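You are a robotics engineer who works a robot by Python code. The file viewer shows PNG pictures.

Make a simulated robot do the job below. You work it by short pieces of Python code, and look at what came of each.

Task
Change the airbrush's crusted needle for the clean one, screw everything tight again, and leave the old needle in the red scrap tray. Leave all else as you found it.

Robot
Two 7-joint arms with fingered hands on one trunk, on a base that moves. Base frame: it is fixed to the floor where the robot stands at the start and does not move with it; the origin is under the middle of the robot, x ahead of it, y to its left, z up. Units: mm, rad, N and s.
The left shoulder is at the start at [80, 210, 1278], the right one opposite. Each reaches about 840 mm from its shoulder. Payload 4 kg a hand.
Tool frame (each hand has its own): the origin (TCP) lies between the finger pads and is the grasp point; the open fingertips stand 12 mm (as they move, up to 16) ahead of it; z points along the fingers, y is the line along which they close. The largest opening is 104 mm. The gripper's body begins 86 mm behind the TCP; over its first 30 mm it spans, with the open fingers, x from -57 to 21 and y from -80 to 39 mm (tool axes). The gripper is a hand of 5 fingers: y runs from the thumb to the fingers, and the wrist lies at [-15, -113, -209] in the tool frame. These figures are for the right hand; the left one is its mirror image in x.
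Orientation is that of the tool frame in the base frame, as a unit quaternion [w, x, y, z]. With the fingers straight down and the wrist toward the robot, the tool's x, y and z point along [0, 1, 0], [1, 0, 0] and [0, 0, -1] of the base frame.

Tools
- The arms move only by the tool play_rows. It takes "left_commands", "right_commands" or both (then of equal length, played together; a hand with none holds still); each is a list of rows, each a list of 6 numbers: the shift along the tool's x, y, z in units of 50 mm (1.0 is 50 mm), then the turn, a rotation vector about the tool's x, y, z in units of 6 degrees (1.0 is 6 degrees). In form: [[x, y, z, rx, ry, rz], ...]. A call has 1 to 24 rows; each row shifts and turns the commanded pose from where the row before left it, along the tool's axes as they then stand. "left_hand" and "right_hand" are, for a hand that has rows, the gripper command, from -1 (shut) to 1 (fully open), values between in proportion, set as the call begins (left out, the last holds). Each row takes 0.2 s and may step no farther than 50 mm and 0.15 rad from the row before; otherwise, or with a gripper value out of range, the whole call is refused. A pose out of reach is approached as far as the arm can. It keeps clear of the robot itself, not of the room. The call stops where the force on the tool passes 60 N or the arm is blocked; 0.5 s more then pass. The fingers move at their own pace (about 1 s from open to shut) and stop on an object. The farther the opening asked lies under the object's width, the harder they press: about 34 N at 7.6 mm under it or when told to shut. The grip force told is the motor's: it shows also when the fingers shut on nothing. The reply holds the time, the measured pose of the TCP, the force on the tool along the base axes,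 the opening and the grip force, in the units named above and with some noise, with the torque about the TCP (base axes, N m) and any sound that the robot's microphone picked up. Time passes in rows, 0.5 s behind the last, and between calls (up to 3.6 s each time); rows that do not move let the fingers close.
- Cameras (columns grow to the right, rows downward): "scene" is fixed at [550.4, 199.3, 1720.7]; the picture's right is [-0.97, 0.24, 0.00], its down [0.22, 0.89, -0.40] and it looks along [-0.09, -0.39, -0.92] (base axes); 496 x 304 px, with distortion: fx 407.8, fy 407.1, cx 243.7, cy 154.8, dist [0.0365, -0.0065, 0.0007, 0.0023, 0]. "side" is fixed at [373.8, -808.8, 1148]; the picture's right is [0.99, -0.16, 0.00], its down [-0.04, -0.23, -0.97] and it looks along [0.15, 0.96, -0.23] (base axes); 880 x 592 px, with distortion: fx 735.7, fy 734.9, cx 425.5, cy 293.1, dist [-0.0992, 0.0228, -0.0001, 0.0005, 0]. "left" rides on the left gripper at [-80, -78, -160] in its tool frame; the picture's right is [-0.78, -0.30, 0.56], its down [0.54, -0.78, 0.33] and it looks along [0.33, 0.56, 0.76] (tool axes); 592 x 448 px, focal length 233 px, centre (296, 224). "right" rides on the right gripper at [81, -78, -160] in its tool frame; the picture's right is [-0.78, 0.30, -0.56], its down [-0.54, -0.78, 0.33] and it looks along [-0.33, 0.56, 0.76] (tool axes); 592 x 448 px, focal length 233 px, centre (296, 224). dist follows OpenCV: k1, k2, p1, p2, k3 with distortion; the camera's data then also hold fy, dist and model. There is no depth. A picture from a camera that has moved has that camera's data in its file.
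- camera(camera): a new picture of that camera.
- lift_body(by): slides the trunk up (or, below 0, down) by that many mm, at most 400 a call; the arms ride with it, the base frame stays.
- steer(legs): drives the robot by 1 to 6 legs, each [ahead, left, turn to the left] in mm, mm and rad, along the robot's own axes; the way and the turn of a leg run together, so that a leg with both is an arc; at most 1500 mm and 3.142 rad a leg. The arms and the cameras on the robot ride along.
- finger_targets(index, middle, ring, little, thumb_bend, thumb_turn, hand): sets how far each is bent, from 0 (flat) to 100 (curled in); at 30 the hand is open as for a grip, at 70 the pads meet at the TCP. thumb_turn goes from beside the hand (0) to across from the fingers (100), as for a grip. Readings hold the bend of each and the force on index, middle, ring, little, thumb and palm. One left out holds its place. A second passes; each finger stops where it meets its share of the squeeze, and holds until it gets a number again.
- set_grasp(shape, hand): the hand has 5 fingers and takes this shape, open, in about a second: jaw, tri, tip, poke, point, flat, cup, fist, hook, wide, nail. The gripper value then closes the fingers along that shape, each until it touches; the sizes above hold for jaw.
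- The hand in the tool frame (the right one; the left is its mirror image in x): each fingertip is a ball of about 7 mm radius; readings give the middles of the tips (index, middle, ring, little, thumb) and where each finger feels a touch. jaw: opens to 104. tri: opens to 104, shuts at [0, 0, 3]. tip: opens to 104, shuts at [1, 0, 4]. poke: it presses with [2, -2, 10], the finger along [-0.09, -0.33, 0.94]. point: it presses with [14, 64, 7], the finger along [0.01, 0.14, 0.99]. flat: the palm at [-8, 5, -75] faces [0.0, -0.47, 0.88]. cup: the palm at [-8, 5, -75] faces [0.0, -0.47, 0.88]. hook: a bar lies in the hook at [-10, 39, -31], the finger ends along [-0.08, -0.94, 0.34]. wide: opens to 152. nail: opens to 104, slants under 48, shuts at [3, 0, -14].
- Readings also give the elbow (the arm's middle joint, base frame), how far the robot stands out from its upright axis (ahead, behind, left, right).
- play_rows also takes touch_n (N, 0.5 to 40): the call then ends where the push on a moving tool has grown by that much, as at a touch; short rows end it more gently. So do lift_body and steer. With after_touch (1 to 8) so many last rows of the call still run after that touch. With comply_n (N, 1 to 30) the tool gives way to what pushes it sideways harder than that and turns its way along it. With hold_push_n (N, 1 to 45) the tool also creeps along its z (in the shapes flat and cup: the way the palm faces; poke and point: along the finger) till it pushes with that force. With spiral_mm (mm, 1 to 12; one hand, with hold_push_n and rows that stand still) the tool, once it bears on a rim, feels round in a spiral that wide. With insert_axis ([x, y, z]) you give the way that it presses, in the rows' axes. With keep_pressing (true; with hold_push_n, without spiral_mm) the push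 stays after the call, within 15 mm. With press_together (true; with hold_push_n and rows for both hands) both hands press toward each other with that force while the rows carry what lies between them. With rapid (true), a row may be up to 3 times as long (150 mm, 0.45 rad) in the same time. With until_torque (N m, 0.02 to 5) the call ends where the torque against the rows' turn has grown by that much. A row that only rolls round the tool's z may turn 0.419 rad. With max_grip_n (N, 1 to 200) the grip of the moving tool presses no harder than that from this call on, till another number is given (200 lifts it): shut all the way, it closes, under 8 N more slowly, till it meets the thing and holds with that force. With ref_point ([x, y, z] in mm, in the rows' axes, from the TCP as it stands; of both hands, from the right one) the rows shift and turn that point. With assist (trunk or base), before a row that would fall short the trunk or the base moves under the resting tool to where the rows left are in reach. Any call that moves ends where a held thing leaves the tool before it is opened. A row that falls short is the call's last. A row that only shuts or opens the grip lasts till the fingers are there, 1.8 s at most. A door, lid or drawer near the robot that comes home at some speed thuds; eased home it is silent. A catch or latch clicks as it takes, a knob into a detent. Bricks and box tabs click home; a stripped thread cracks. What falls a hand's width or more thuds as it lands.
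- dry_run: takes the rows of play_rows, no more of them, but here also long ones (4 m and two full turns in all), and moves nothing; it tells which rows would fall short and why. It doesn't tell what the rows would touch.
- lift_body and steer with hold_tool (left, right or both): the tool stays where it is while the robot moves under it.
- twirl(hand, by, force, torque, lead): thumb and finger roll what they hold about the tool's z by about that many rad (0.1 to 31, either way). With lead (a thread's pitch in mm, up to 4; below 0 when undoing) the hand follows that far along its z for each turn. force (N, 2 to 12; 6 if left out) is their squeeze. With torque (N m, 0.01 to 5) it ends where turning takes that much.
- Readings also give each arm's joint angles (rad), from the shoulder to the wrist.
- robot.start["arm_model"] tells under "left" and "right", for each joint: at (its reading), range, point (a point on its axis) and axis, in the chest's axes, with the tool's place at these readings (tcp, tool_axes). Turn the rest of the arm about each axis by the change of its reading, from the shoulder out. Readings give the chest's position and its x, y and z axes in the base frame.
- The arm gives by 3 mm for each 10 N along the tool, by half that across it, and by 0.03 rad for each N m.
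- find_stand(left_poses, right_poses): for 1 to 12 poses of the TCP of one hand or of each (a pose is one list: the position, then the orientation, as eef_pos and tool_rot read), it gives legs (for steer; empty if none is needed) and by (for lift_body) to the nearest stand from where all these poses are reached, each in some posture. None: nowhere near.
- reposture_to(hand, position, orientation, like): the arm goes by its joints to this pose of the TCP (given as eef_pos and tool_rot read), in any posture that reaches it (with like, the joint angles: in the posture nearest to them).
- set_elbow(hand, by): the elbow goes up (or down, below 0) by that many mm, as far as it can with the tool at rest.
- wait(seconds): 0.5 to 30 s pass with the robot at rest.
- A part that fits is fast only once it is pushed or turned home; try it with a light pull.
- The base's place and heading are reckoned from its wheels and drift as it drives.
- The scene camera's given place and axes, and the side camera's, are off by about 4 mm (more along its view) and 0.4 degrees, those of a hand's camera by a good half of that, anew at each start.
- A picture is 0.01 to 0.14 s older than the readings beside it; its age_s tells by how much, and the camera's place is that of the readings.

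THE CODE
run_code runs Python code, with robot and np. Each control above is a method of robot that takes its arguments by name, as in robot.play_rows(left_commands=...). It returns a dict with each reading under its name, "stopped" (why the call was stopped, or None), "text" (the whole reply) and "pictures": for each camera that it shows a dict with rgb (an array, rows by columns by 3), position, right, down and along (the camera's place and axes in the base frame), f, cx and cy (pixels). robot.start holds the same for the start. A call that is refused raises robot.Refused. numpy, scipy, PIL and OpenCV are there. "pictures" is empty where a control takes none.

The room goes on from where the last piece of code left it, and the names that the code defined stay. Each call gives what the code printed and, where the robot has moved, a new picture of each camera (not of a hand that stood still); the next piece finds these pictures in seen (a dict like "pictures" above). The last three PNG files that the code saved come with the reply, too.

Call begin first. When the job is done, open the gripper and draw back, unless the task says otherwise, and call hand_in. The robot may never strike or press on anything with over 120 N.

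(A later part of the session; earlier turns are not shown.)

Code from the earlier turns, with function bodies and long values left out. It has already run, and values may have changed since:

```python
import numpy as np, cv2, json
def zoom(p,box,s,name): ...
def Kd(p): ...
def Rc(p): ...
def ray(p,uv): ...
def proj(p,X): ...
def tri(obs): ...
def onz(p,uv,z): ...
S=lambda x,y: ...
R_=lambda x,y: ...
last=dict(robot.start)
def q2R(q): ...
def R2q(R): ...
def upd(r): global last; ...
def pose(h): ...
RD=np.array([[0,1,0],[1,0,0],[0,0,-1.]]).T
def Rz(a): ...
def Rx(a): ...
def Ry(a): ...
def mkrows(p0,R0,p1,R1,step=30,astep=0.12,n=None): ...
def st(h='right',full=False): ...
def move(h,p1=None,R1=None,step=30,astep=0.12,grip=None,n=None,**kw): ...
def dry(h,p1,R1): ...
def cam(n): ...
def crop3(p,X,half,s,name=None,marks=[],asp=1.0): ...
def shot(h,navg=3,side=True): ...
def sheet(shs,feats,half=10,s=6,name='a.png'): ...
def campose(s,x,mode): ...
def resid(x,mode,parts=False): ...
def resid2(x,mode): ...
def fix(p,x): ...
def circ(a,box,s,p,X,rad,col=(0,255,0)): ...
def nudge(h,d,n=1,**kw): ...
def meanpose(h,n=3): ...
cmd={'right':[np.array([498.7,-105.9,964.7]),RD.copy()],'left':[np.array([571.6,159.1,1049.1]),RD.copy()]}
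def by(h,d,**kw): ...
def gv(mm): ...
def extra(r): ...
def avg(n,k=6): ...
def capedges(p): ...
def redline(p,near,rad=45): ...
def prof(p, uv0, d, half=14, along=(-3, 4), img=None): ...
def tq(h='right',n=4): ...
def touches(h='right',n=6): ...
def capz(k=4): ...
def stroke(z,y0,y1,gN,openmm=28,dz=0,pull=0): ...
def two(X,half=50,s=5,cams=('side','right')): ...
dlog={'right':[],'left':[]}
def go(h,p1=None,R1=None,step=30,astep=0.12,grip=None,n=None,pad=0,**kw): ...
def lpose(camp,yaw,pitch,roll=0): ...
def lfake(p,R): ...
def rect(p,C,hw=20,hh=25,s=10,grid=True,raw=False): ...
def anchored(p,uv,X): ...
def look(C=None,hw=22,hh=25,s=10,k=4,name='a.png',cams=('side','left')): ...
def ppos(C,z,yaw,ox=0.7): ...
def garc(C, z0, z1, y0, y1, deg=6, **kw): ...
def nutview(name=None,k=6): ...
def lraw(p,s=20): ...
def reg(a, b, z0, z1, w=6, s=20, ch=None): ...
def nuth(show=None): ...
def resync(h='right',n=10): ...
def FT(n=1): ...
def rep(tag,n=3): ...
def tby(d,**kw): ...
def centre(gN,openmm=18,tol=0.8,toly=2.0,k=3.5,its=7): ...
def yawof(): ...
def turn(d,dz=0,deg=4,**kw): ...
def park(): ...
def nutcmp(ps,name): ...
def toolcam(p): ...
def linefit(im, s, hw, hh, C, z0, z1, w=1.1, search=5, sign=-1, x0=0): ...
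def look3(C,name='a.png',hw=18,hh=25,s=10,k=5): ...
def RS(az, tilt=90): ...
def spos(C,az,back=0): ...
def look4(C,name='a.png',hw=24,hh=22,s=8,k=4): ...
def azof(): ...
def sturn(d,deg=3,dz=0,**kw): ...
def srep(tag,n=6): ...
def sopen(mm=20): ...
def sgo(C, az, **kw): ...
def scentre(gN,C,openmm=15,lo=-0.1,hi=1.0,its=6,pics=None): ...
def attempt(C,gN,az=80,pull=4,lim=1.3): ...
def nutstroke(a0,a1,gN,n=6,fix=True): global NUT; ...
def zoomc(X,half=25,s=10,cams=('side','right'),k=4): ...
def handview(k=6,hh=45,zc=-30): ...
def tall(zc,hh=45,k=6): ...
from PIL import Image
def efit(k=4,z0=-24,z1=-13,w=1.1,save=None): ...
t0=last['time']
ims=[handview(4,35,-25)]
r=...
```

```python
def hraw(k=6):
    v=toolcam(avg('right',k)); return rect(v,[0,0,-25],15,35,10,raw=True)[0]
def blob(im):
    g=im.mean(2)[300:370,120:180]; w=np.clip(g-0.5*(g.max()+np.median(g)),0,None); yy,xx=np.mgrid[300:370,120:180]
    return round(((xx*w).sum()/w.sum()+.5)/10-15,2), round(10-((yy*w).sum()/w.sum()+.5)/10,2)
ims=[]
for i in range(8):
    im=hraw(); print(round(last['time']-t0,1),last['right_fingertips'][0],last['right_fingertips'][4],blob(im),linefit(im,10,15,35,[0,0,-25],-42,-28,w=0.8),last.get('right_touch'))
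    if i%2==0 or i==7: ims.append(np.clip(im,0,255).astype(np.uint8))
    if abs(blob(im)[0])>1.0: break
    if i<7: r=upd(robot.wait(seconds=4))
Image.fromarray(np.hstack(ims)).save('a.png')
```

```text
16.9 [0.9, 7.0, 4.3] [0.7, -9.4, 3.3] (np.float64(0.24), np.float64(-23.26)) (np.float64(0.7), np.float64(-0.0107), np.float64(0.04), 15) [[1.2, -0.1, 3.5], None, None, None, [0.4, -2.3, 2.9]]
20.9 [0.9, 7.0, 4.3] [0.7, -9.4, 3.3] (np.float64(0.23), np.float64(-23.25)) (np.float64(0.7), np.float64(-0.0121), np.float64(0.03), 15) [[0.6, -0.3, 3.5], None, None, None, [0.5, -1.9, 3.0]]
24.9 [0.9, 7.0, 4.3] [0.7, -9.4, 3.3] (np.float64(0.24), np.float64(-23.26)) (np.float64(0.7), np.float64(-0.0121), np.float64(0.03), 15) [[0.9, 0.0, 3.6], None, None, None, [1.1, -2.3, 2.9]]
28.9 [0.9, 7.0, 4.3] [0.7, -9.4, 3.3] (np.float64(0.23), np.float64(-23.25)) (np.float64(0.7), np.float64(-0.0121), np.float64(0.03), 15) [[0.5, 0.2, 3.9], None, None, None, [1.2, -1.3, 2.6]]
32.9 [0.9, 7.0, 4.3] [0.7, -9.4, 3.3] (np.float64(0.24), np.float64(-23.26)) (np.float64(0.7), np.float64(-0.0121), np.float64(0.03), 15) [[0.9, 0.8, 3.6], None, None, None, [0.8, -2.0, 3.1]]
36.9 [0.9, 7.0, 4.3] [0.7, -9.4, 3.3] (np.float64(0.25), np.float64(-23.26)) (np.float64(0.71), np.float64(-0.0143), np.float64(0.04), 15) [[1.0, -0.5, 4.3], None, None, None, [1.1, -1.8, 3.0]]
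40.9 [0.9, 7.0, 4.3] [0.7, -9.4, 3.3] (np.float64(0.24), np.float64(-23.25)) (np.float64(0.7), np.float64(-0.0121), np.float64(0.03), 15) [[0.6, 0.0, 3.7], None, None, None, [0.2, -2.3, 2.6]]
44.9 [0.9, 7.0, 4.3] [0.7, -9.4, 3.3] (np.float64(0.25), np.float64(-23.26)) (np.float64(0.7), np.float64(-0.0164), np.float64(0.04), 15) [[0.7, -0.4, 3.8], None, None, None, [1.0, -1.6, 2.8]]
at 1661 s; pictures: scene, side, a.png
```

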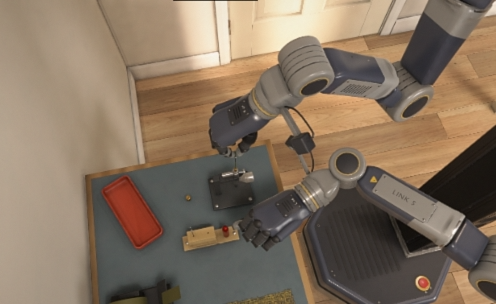

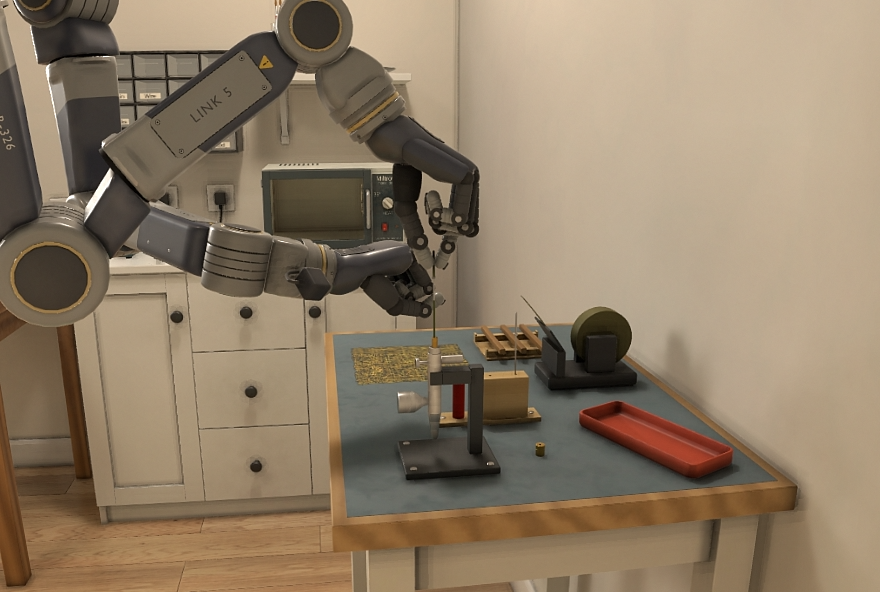

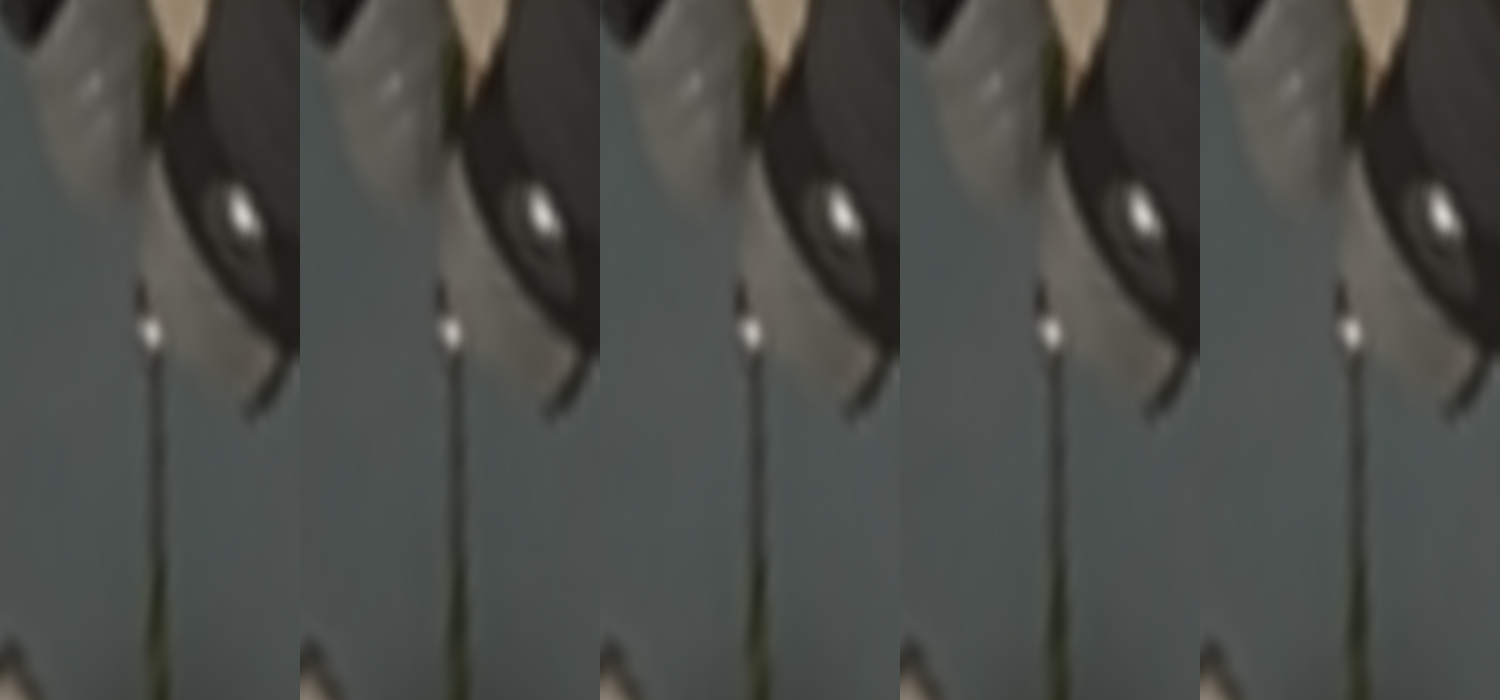

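```python
def topview(p,x0,x1,y0,y1,z,s=3):
    xs=x0+(np.arange(int((x1-x0)*s))+.5)/s; ys=y1-(np.arange(int((y1-y0)*s))+.5)/s
    X=np.stack(np.broadcast_arrays(xs[None,:],ys[:,None],np.full((1,1),float(z))),-1)
    c=(X-p['position'])@Rc(p).T; K,D=Kd(p)
    x=c[...,0]/c[...,2];y=c[...,1]/c[...,2];r2=x*x+y*y;k=1+D[0]*r2+D[1]*r2*r2
    xd=x*k+2*D[2]*x*y+D[3]*(r2+2*x*x); yd=y*k+D[2]*(r2+2*y*y)+2*D[3]*x*y
    src=(p['f32'] if 'f32' in p else p['rgb']).astype(np.float32)
    im=np.clip(cv2.remap(src,(xd*K[0,0]+K[0,2]).astype(np.float32),(yd*K[1,1]+K[1,2]).astype(np.float32),cv2.INTER_CUBIC),0,255).astype(np.uint8).copy()
    for xx in range(int(np.ceil(x0/50))*50,int(x1),50):
        u=int((xx-x0)*s); im[::4,u]=(0,255,255); cv2.putText(im,str(xx),(u+2,12),0,0.4,(0,255,255),1)
    for yy in range(int(np.ceil(y0/50))*50,int(y1),50):
        v=int((y1-yy)*s); 
        if v<im.shape[0]: im[v,::4]=(0,255,255); cv2.putText(im,str(yy),(2,v-2),0,0.4,(0,255,255),1)
    return im
P3={c:avg(c,4) for c in ['scene','side','right']}
Image.fromarray(np.hstack([topview(P3[c],640,850,-200,70,818,2.6) for c in P3])).save('a.png')
```

```text
at 1661 s; pictures: a.png
```

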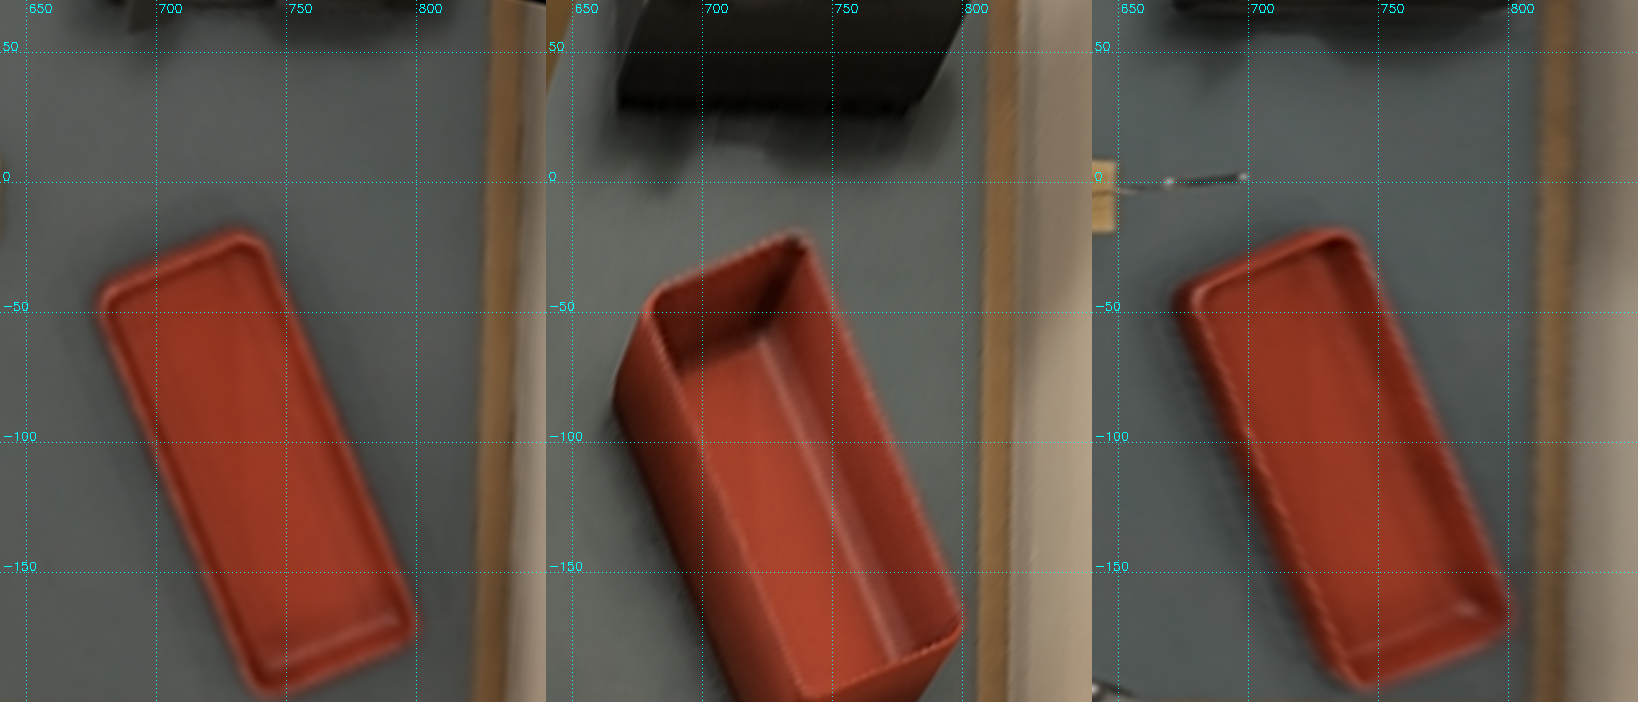

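```python
def chk(tag=''):
    im=hraw(4); print(tag,last['time'],'grip',last['right_grasp_force'],last['right_finger forces'][0],last['right_finger forces'][4],blob(im),linefit(im,10,15,35,[0,0,-25],-42,-28,w=0.8)); return im
chk()
by('right',[0,0,30],step=10); chk()
a=tall(975,hh=50,k=4)
by('right',[0,0,25],step=10); chk()
b=tall(975,hh=50,k=4)
upd(robot.wait(seconds=2)); chk()
c=tall(975,hh=50,k=4)
Image.fromarray(np.hstack([a,b,c])).save('a.png')
TC=np.array([739.5,-107.3]); TU=np.array([0.372,-0.928])
print(robot.find_stand(right_poses=[[*(TC+57*TU),815,*R2q(Rz(22)@RD)],[*(TC-60*TU),925,*R2q(Rz(22)@RD)]])['text'][:400])
print(dry('right',[*(TC-60*TU),1073],Rz(22)@RD)[:500])
```

```text
1660.8 grip 1.2 1.2 1.2 (np.float64(0.25), np.float64(-23.26)) (np.float64(0.71), np.float64(-0.0143), np.float64(0.04), 15)
 1661.8 grip 0.9 1.2 1.3 (np.float64(0.22), np.float64(-23.25)) (np.float64(0.84), np.float64(0.0207), np.float64(0.07), 15)
 1662.9 grip 0.6 1.2 1.1 (np.float64(0.32), np.float64(-23.24)) (np.float64(0.6), np.float64(-0.0316), np.float64(0.23), 11)
 1664.9 grip 0.8 1.2 1.2 (np.float64(0.33), np.float64(-23.25)) (np.float64(0.92), np.float64(-0.0507), np.float64(0.2), 15)
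legs: [[150.0, 0.0, 0.0]]
by: -100.0
every row is in reach
right fingertips at the last pose, as now bent (base frame): [[722.0, -51.0, 1071.0], [716.0, -62.0, 1124.0], [719.0, -79.0, 1132.0], [722.0, -90.0, 1138.0], [708.0, -57.0, 1072.0]]
at 1665 s; pictures: scene, right, side, a.png
```

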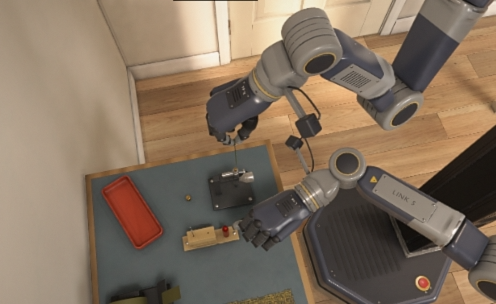

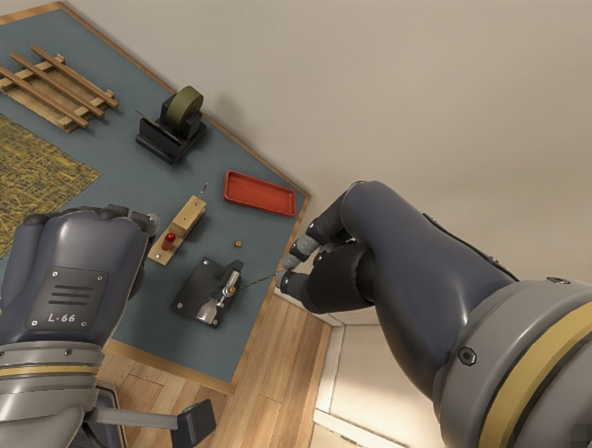

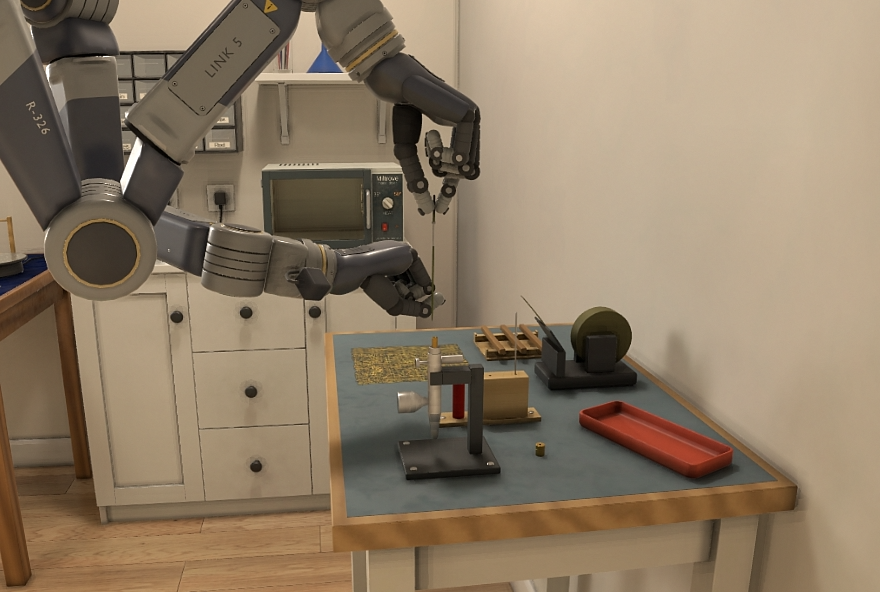

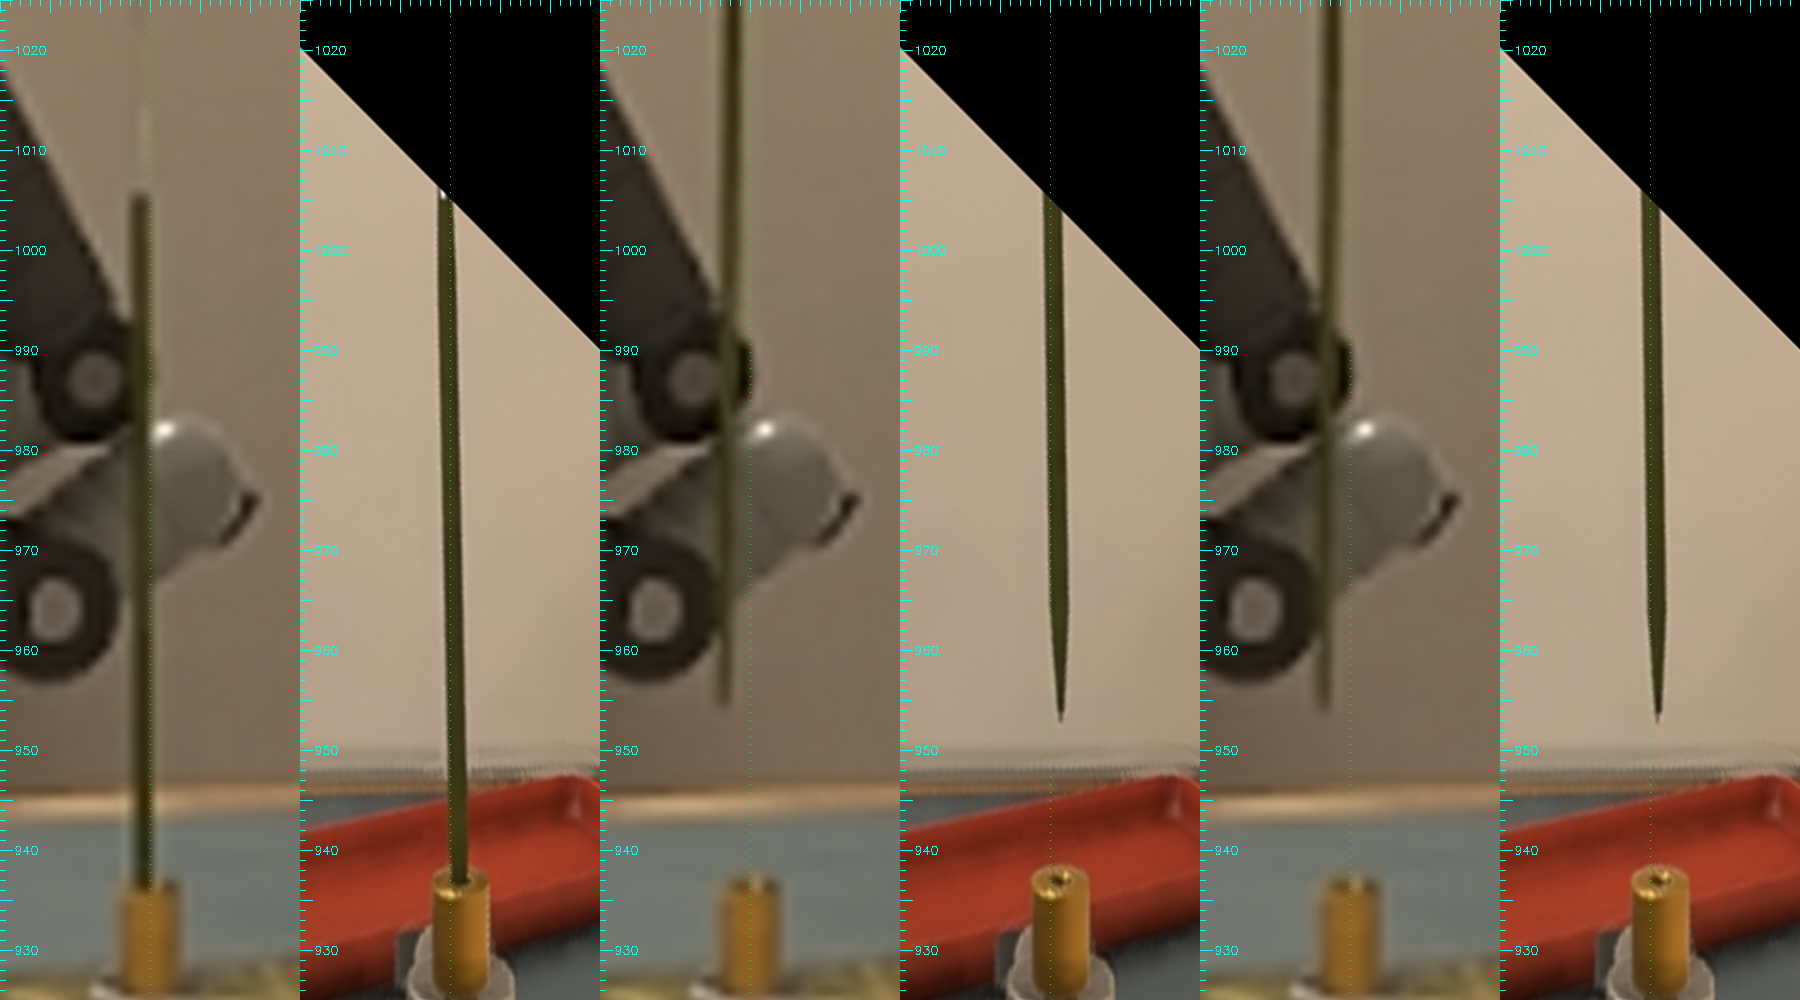

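```python
for P,Rr in [([*(TC+57*TU),815],Rz(22)@RD),([*(TC-57*TU),815],Rz(22)@RD),([*(TC+57*TU),815],Rz(22)@Ry(-20)@RD),([*(TC+57*TU),815],Rz(22)@Ry(-30)@RD),([*(TC-60*TU),925],Rz(22)@RD)]:
    print(np.round(P),Rr[:,2].round(2)); print(dry('right',P,Rr)[:700].split('right fingertips')[0]); print(robot.find_stand(right_poses=[[*P,*R2q(Rr)]])['text'][:200])
am=robot.start['arm_model']['right']; print(am)
```

```text
[ 761. -160.  815.] [ 0.  0. -1.]
right hand would fall short: row 7, 8 (row 7: joint 4 at its end (1 is at the shoulder); short by 3.0 mm and 0.0 rad; the last pose is in reach with the trunk moved by -150.0 mm; with assist the robot looks for a place from which the rows are in reach)

legs: [[150.0, 0.0, 0.0]]
by: -100.0
[718. -54. 815.] [ 0.  0. -1.]
right hand would fall short: row 7 (row 7: joint 4 at its end (1 is at the shoulder); short by 20.0 mm and 0.017 rad; the last pose is in reach with the trunk moved by -50.0 mm; with assist the robot looks for a place from which the rows are in reach)

legs: [[150.0, 0.0, 0.0]]
by: -100.0
[ 761. -160.  815.] [ 0.32  0.13 -0.94]
right hand would fall short: row 8 (row 8: joint 4 at its end (1 is at the shoulder); short by 24.0 mm and 0.035 rad; the last pose is in reach with the trunk moved by -150.0 mm; with assist the robot looks for a place from which the rows are in reach)

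legs: [[75.0, 0.0, 0.0]]
by: -200.0
[ 761. -160.  815.] [ 0.46  0.19 -0.87]
right hand would fall short: row 8 (row 8: joint 4 at its end (1 is at the shoulder); short by 24.0 mm and 0.035 rad; the last pose is in reach with the trunk moved by -150.0 mm; with assist the robot looks for a place from which the rows are in reach)

legs: [[75.0, 0.0, 0.0]]
by: -200.0
[717. -52. 925.] [ 0.  0. -1.]
every row is in reach

legs: [[75.0, 0.0, 0.0]]
by: -100.0
{'at': [-0.12898, 0.42691, 0.56339, 2.23088, 0.05428, -2.00661, -0.42289], 'range': [[-1.8675, 1.8675], [-1.15192, 2.16421], [-2.56563, 2.56563], [0.03491, 2.56563], [-2.86234, 2.86234], [-2.00713, 2.00713], [-3.00197, 3.00197]], 'point': [[76.7, -209.7, 70.3], [76.8, -209.8, 0.3], [114.0, -205.0, -81.5], [184.1, -185.2, -279.5], [206.1, -216.6, -189.2], [288.4, -292.6, -18.7], [330.7, -292.5, -74.5]], 'axis': [[0.0025, -0.0002, -1.0], [0.1286, -0.9917, 0.0005], [0.4129, 0.0531, -0.9092], [-0.3728, -0.901, -0.2219], [0.4032, -0.3727, 0.8358], [-0.3268, -0.9117, -0.2488], [0.6046, 0.0007, -0.7965]], 'slides': [False, False, False, False, False, False, False], 'tcp': [402.5, -277.4, -227.5], 'tool_axes': [[-0.0001, 1.0, 0.0008], [1.0, 0.0001, 0.0035], [0.0035, 0.0008, -1.0]]}
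at 1665 s; pictures: scene, side
```

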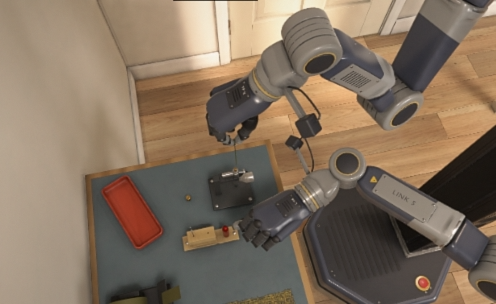

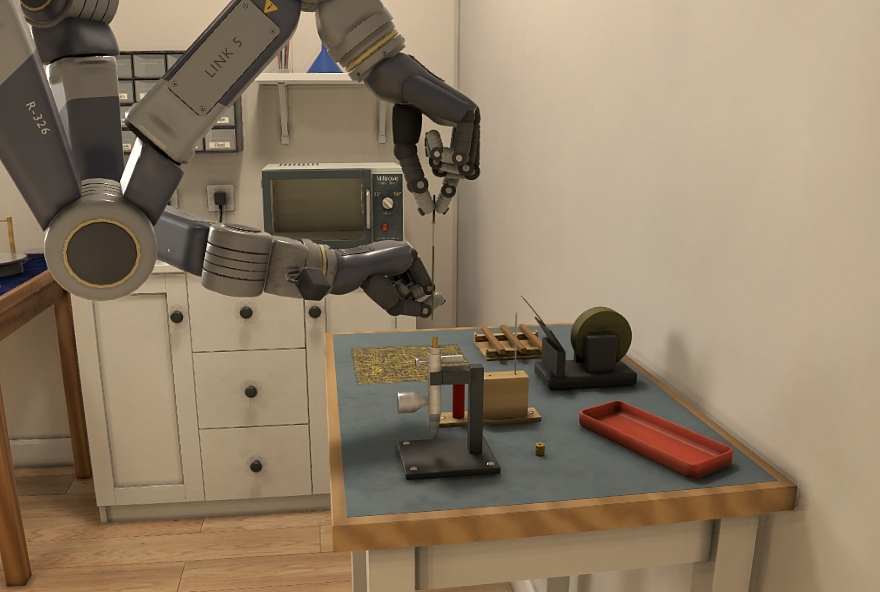

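```python
LVcmd=[cmd['left'][0].copy(),cmd['left'][1].copy()]; LVj=list(last['left_joint angles'])
STEM_L=avg('left',8); STEM_S=avg('side',8)
print(dry('left',cmd['left'][0]+[-20,130,40],cmd['left'][1])[:200])
by('left',[-20,130,40],step=20); st('left'); chk()
go('right',[*(TC-58*TU),1073],Rz(22)@RD,step=12,astep=0.05); st(); chk()
r=upd(robot.lift_body(by=-110,hold_tool='left')); print(r['stopped'],last['chest position']); st(); st('left'); chk()
print(last['right_elbow'],last['left_elbow'])
```

```text
every row is in reach
left fingertips at the last pose, as now bent (base frame): [[458.0, 140.0, 1001.0], [452.0, 154.0, 1000.0], [442.0, 168.0, 1002.0], [435.0, 178.0, 1006.0], [503.0, 142.0, 987.0]
left t 1667.2 p [495.5 160.4 960.1] zax [ 0.603  0.222 -0.766] yax [0.72  0.261 0.643] F [0.5, -0.6, -0.7] T [-0.01, 0.01, -0.01] open 96.2 grip 0.1 stop None
 1667.2 grip 1.1 1.2 1.3 (np.float64(0.37), np.float64(-23.25)) (np.float64(0.08), np.float64(-0.0122), np.float64(0.12), 10)
right t 1672.2 p [ 719.5  -54.1 1072.3] zax [-0.001 -0.002 -1.   ] yax [ 0.929  0.371 -0.002] F [-0.9, 0.1, -0.3] T [-0.02, -0.04, 0.0] open 0.0 grip 1.2 stop None
 1672.2 grip 1.2 1.2 1.2 (np.float64(-2.42), np.float64(-22.27)) (np.float64(1.16), np.float64(-0.0482), np.float64(0.12), 15)
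None [3.2, 0.6, 1211.2]
right t 1674.4 p [718.3 -53.4 963.2] zax [-0.001 -0.002 -1.   ] yax [ 0.929  0.371 -0.002] F [0.3, 0.6, -1.1] T [0.01, 0.01, -0.01] open 0.0 grip 1.1 stop None
left t 1674.4 p [496.3 159.9 959.9] zax [ 0.604  0.222 -0.766] yax [0.72  0.26  0.643] F [0.1, 0.4, 1.2] T [0.01, -0.01, 0.0] open 96.2 grip 0.1 stop None
 1674.4 grip 1.1 1.2 1.2 (np.float64(1.66), np.float64(-22.58)) (np.float64(1.27), np.float64(-0.0561), np.float64(0.09), 15)
[331.6, -126.3, 1074.4] [44.4, 221.9, 910.9]
at 1674 s; pictures: scene, right, left, side
```

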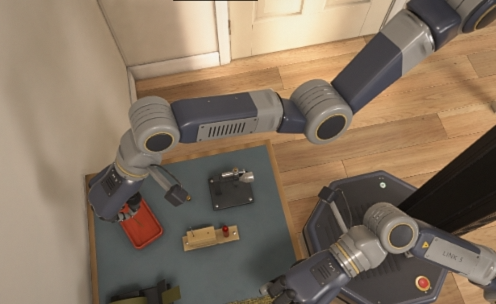

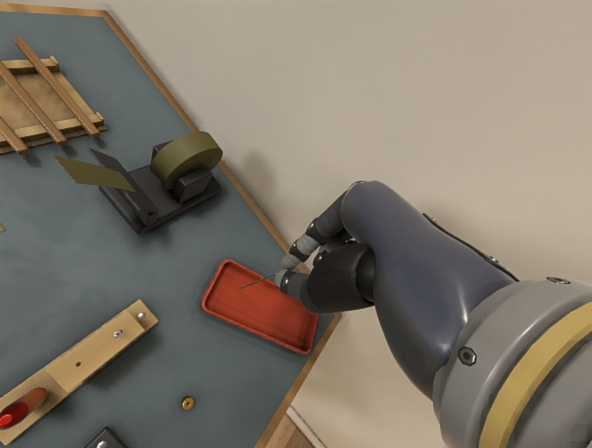

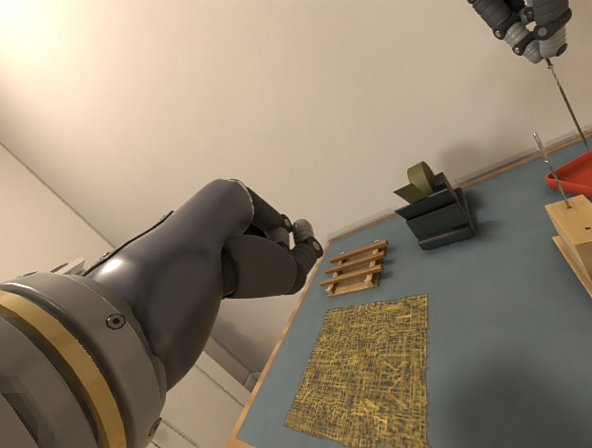

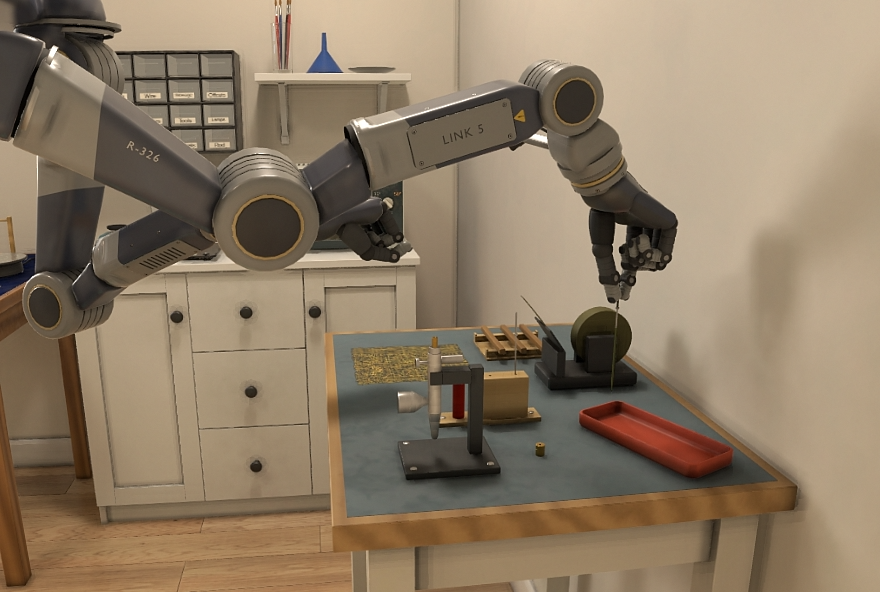

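```python
cmd['right'][0]=cmd['right'][0]+[0,0,-109.2]
r=upd(robot.lift_body(by=-65,hold_tool='both')); print(r['stopped'],last['chest position']); st(); st('left')
ps,pr=avg('side',4),avg('right',4)
T0=cmd['right'][0]+[0,0,-120.5]
a,b1=crop3(ps,T0,25,10,marks=[T0]); b,b2=crop3(pr,T0,25,10,marks=[T0])
Image.fromarray(np.hstack([a,b])).save('a.png')
def arcpts(tip,L=117,zf=803.5,th=np.arange(0,87,6)):
    return [np.r_[tip+TU*L*np.sin(np.radians(t)),zf+L*np.cos(np.radians(t))+3.5] for t in th]
pts=arcpts(TC-60*TU); p0,R0=cmd['right']; rows=[]
for p in pts: rows+=mkrows(p0,R0,p,R0,n=1); p0=p
print(robot.dry_run(right_commands=rows)['text'][:300]); print(pts[-1],last['right_elbow'],last['left_elbow'])
```

```text
None [3.3, 0.5, 1146.7]
right t 1676.0 p [718.7 -53.3 963.6] zax [-0.001 -0.002 -1.   ] yax [ 0.929  0.371 -0.002] F [-0.1, -0.2, -0.5] T [-0.03, 0.0, 0.03] open 0.0 grip 1.5 stop None
left t 1676.0 p [495.8 159.8 961.7] zax [ 0.604  0.222 -0.766] yax [0.72  0.26  0.643] F [0.0, -0.6, -0.4] T [0.01, -0.05, -0.03] open 96.2 grip 0.0 stop None
None box (589, 366, 639, 416) s 10
None box (210, 261, 260, 311) s 10
every row is in reach
right fingertips at the last pose, as now bent (base frame): [[767.0, -157.0, 815.0], [762.0, -169.0, 868.0], [765.0, -186.0, 876.0], [768.0, -197.0, 882.0], [754.0, -164.0, 816.0]]
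[ 760.46557097 -159.60120931  819.2298302 ] [345.5, -122.0, 1039.3] [92.3, 213.6, 844.5]
at 1676 s; pictures: scene, side, a.png
```

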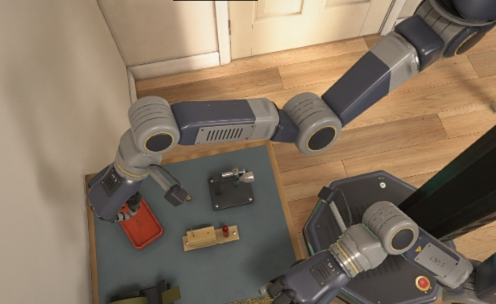

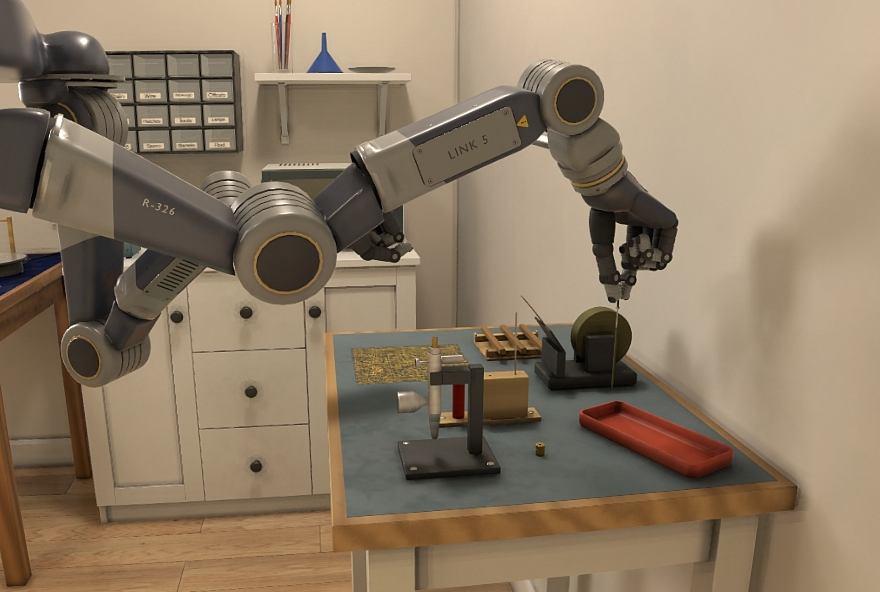

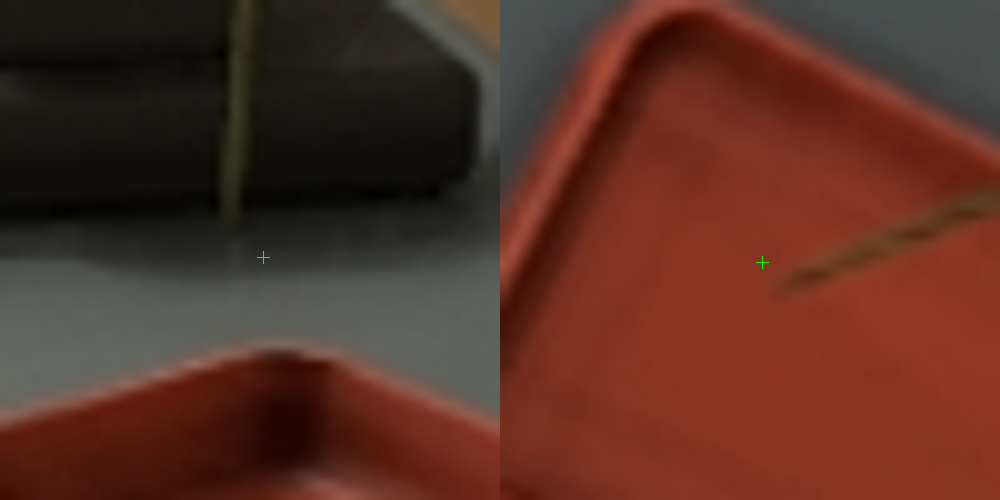

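```python
tip=TC-60*TU+[2,1]
pts=arcpts(tip,zf=802.5)
go('right',pts[0]+[0,0,3],step=8)
ims=[]
def shot():
    ps=avg('side',2); pr=avg('right',2)
    a=np.array(Image.fromarray(ps['rgb']).crop((560,280,760,490)).resize((600,630),Image.BICUBIC))
    b=np.array(Image.fromarray(pr['rgb']).crop((150,190,350,400)).resize((600,630),Image.BICUBIC))
    return np.vstack([a,b])
ims.append(shot())
for p in pts[1:4]: go('right',p,step=6)
st(); ims.append(shot())
for p in pts[4:7]: go('right',p,step=8)
st(); ims.append(shot()); print(last['right_elbow'],last['right_finger forces'])
Image.fromarray(np.hstack(ims)).save('a.png')
```

```text
right t 1680.3 p [733.9 -86.5 916. ] zax [ 0.  0. -1.] yax [0.928 0.372 0.   ] F [0.6, 0.3, -0.1] T [-0.01, -0.03, -0.02] open 0.0 grip 1.0 stop None
right t 1682.7 p [ 745.  -114.8  897.6] zax [ 0.  0. -1.] yax [0.928 0.372 0.   ] F [0.0, -0.6, 1.7] T [-0.05, 0.01, 0.02] open 0.0 grip 1.0 stop None
[352.0, -158.1, 1029.9] [0.0, 0.0, 0.0, 0.0, 0.0, 0.0]
at 1683 s; pictures: scene, right, side, a.png
```

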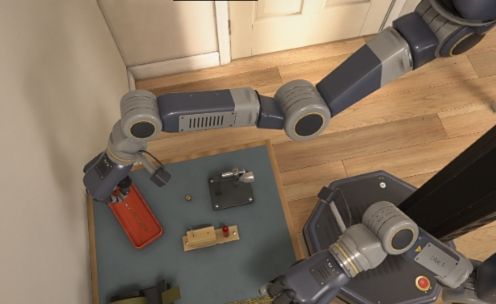

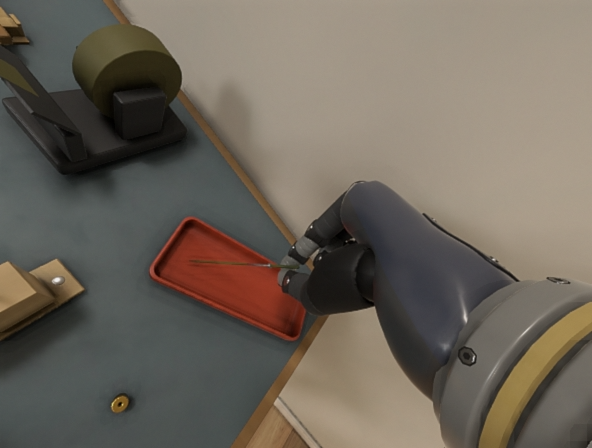

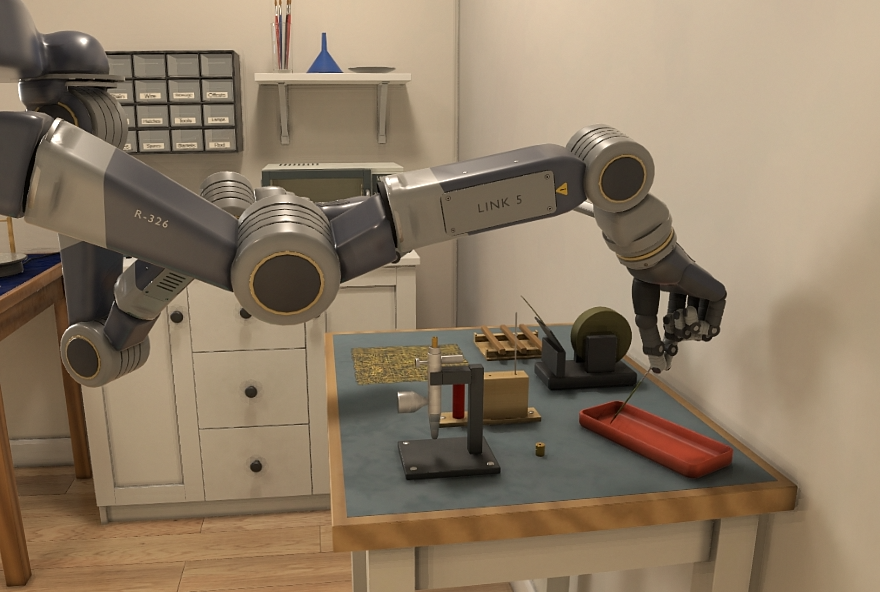

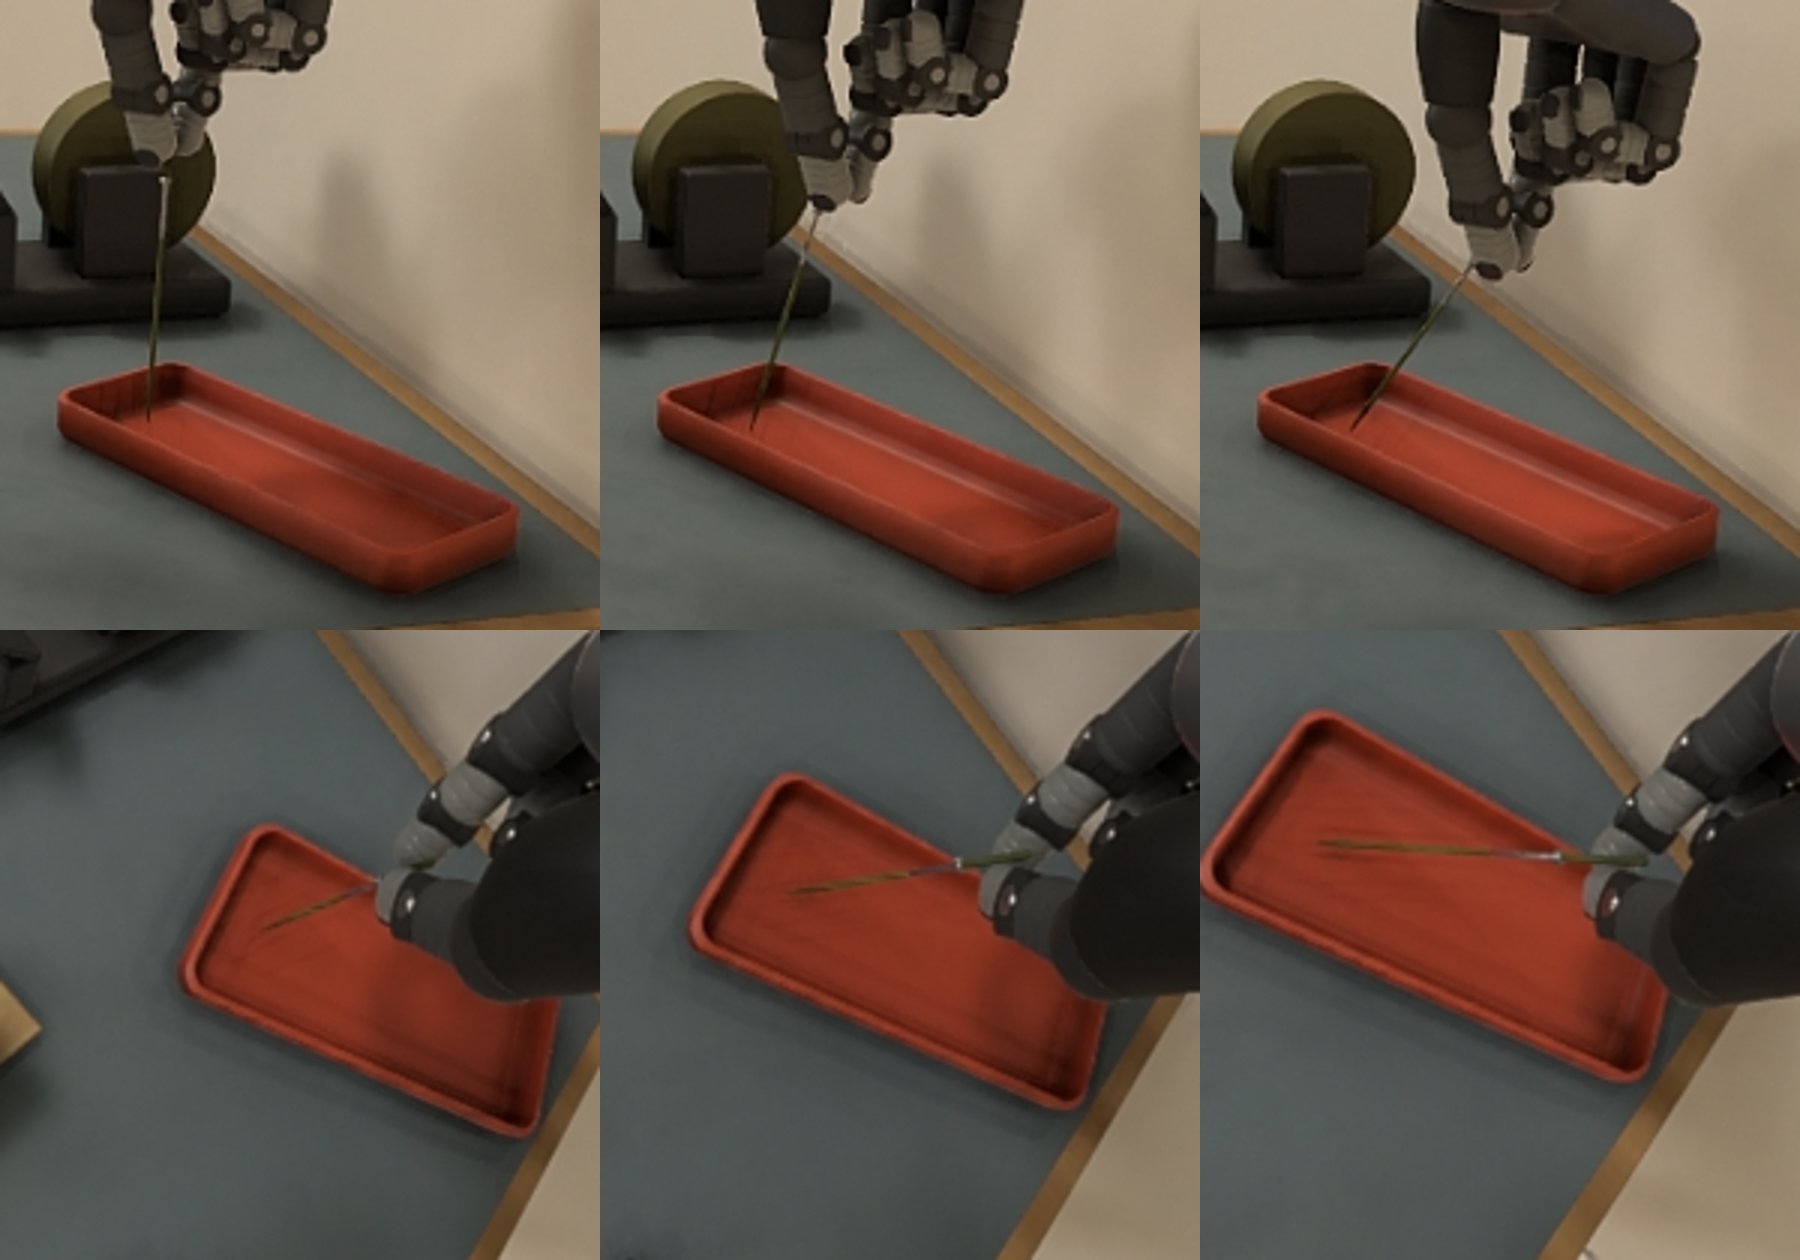

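```python
ims=[]
P=arcpts(tip,L=108,zf=802.5,th=[38])+arcpts(tip,L=101,zf=802.5,th=[41,47,53,59,65,71,77,82])
for i,p in enumerate(P):
    r=go('right',p,step=5)
    if r['stopped']: break
    if 'thud' in r['text'] or 'sound' in r['text']: extra(r)
    if i in (2,5,8): ims.append(shot()); st(); print(last['right_elbow'])
Image.fromarray(np.hstack(ims)).save('a.png')
```

```text
right t 1685.3 p [ 747.5 -120.5  874.2] zax [ 0.002 -0.001 -1.   ] yax [0.928 0.372 0.001] F [0.6, -0.2, 0.9] T [0.01, 0.03, 0.02] open 0.0 grip 0.7 stop None
[347.8, -161.9, 1024.5]
right t 1688.4 p [ 754.6 -135.3  847.7] zax [ 0.  0. -1.] yax [0.928 0.372 0.   ] F [0.6, -0.3, 0.6] T [-0.03, -0.02, 0.02] open 0.0 grip 1.5 stop None
[354.9, -175.3, 1026.9]
right t 1691.6 p [ 758.4 -145.2  819. ] zax [ 0.  0. -1.] yax [0.928 0.372 0.   ] F [0.1, -0.1, 0.6] T [-0.01, -0.04, 0.0] open 0.0 grip 1.2 stop None
[355.5, -181.7, 1027.8]
at 1692 s; pictures: scene, right, side, a.png
```

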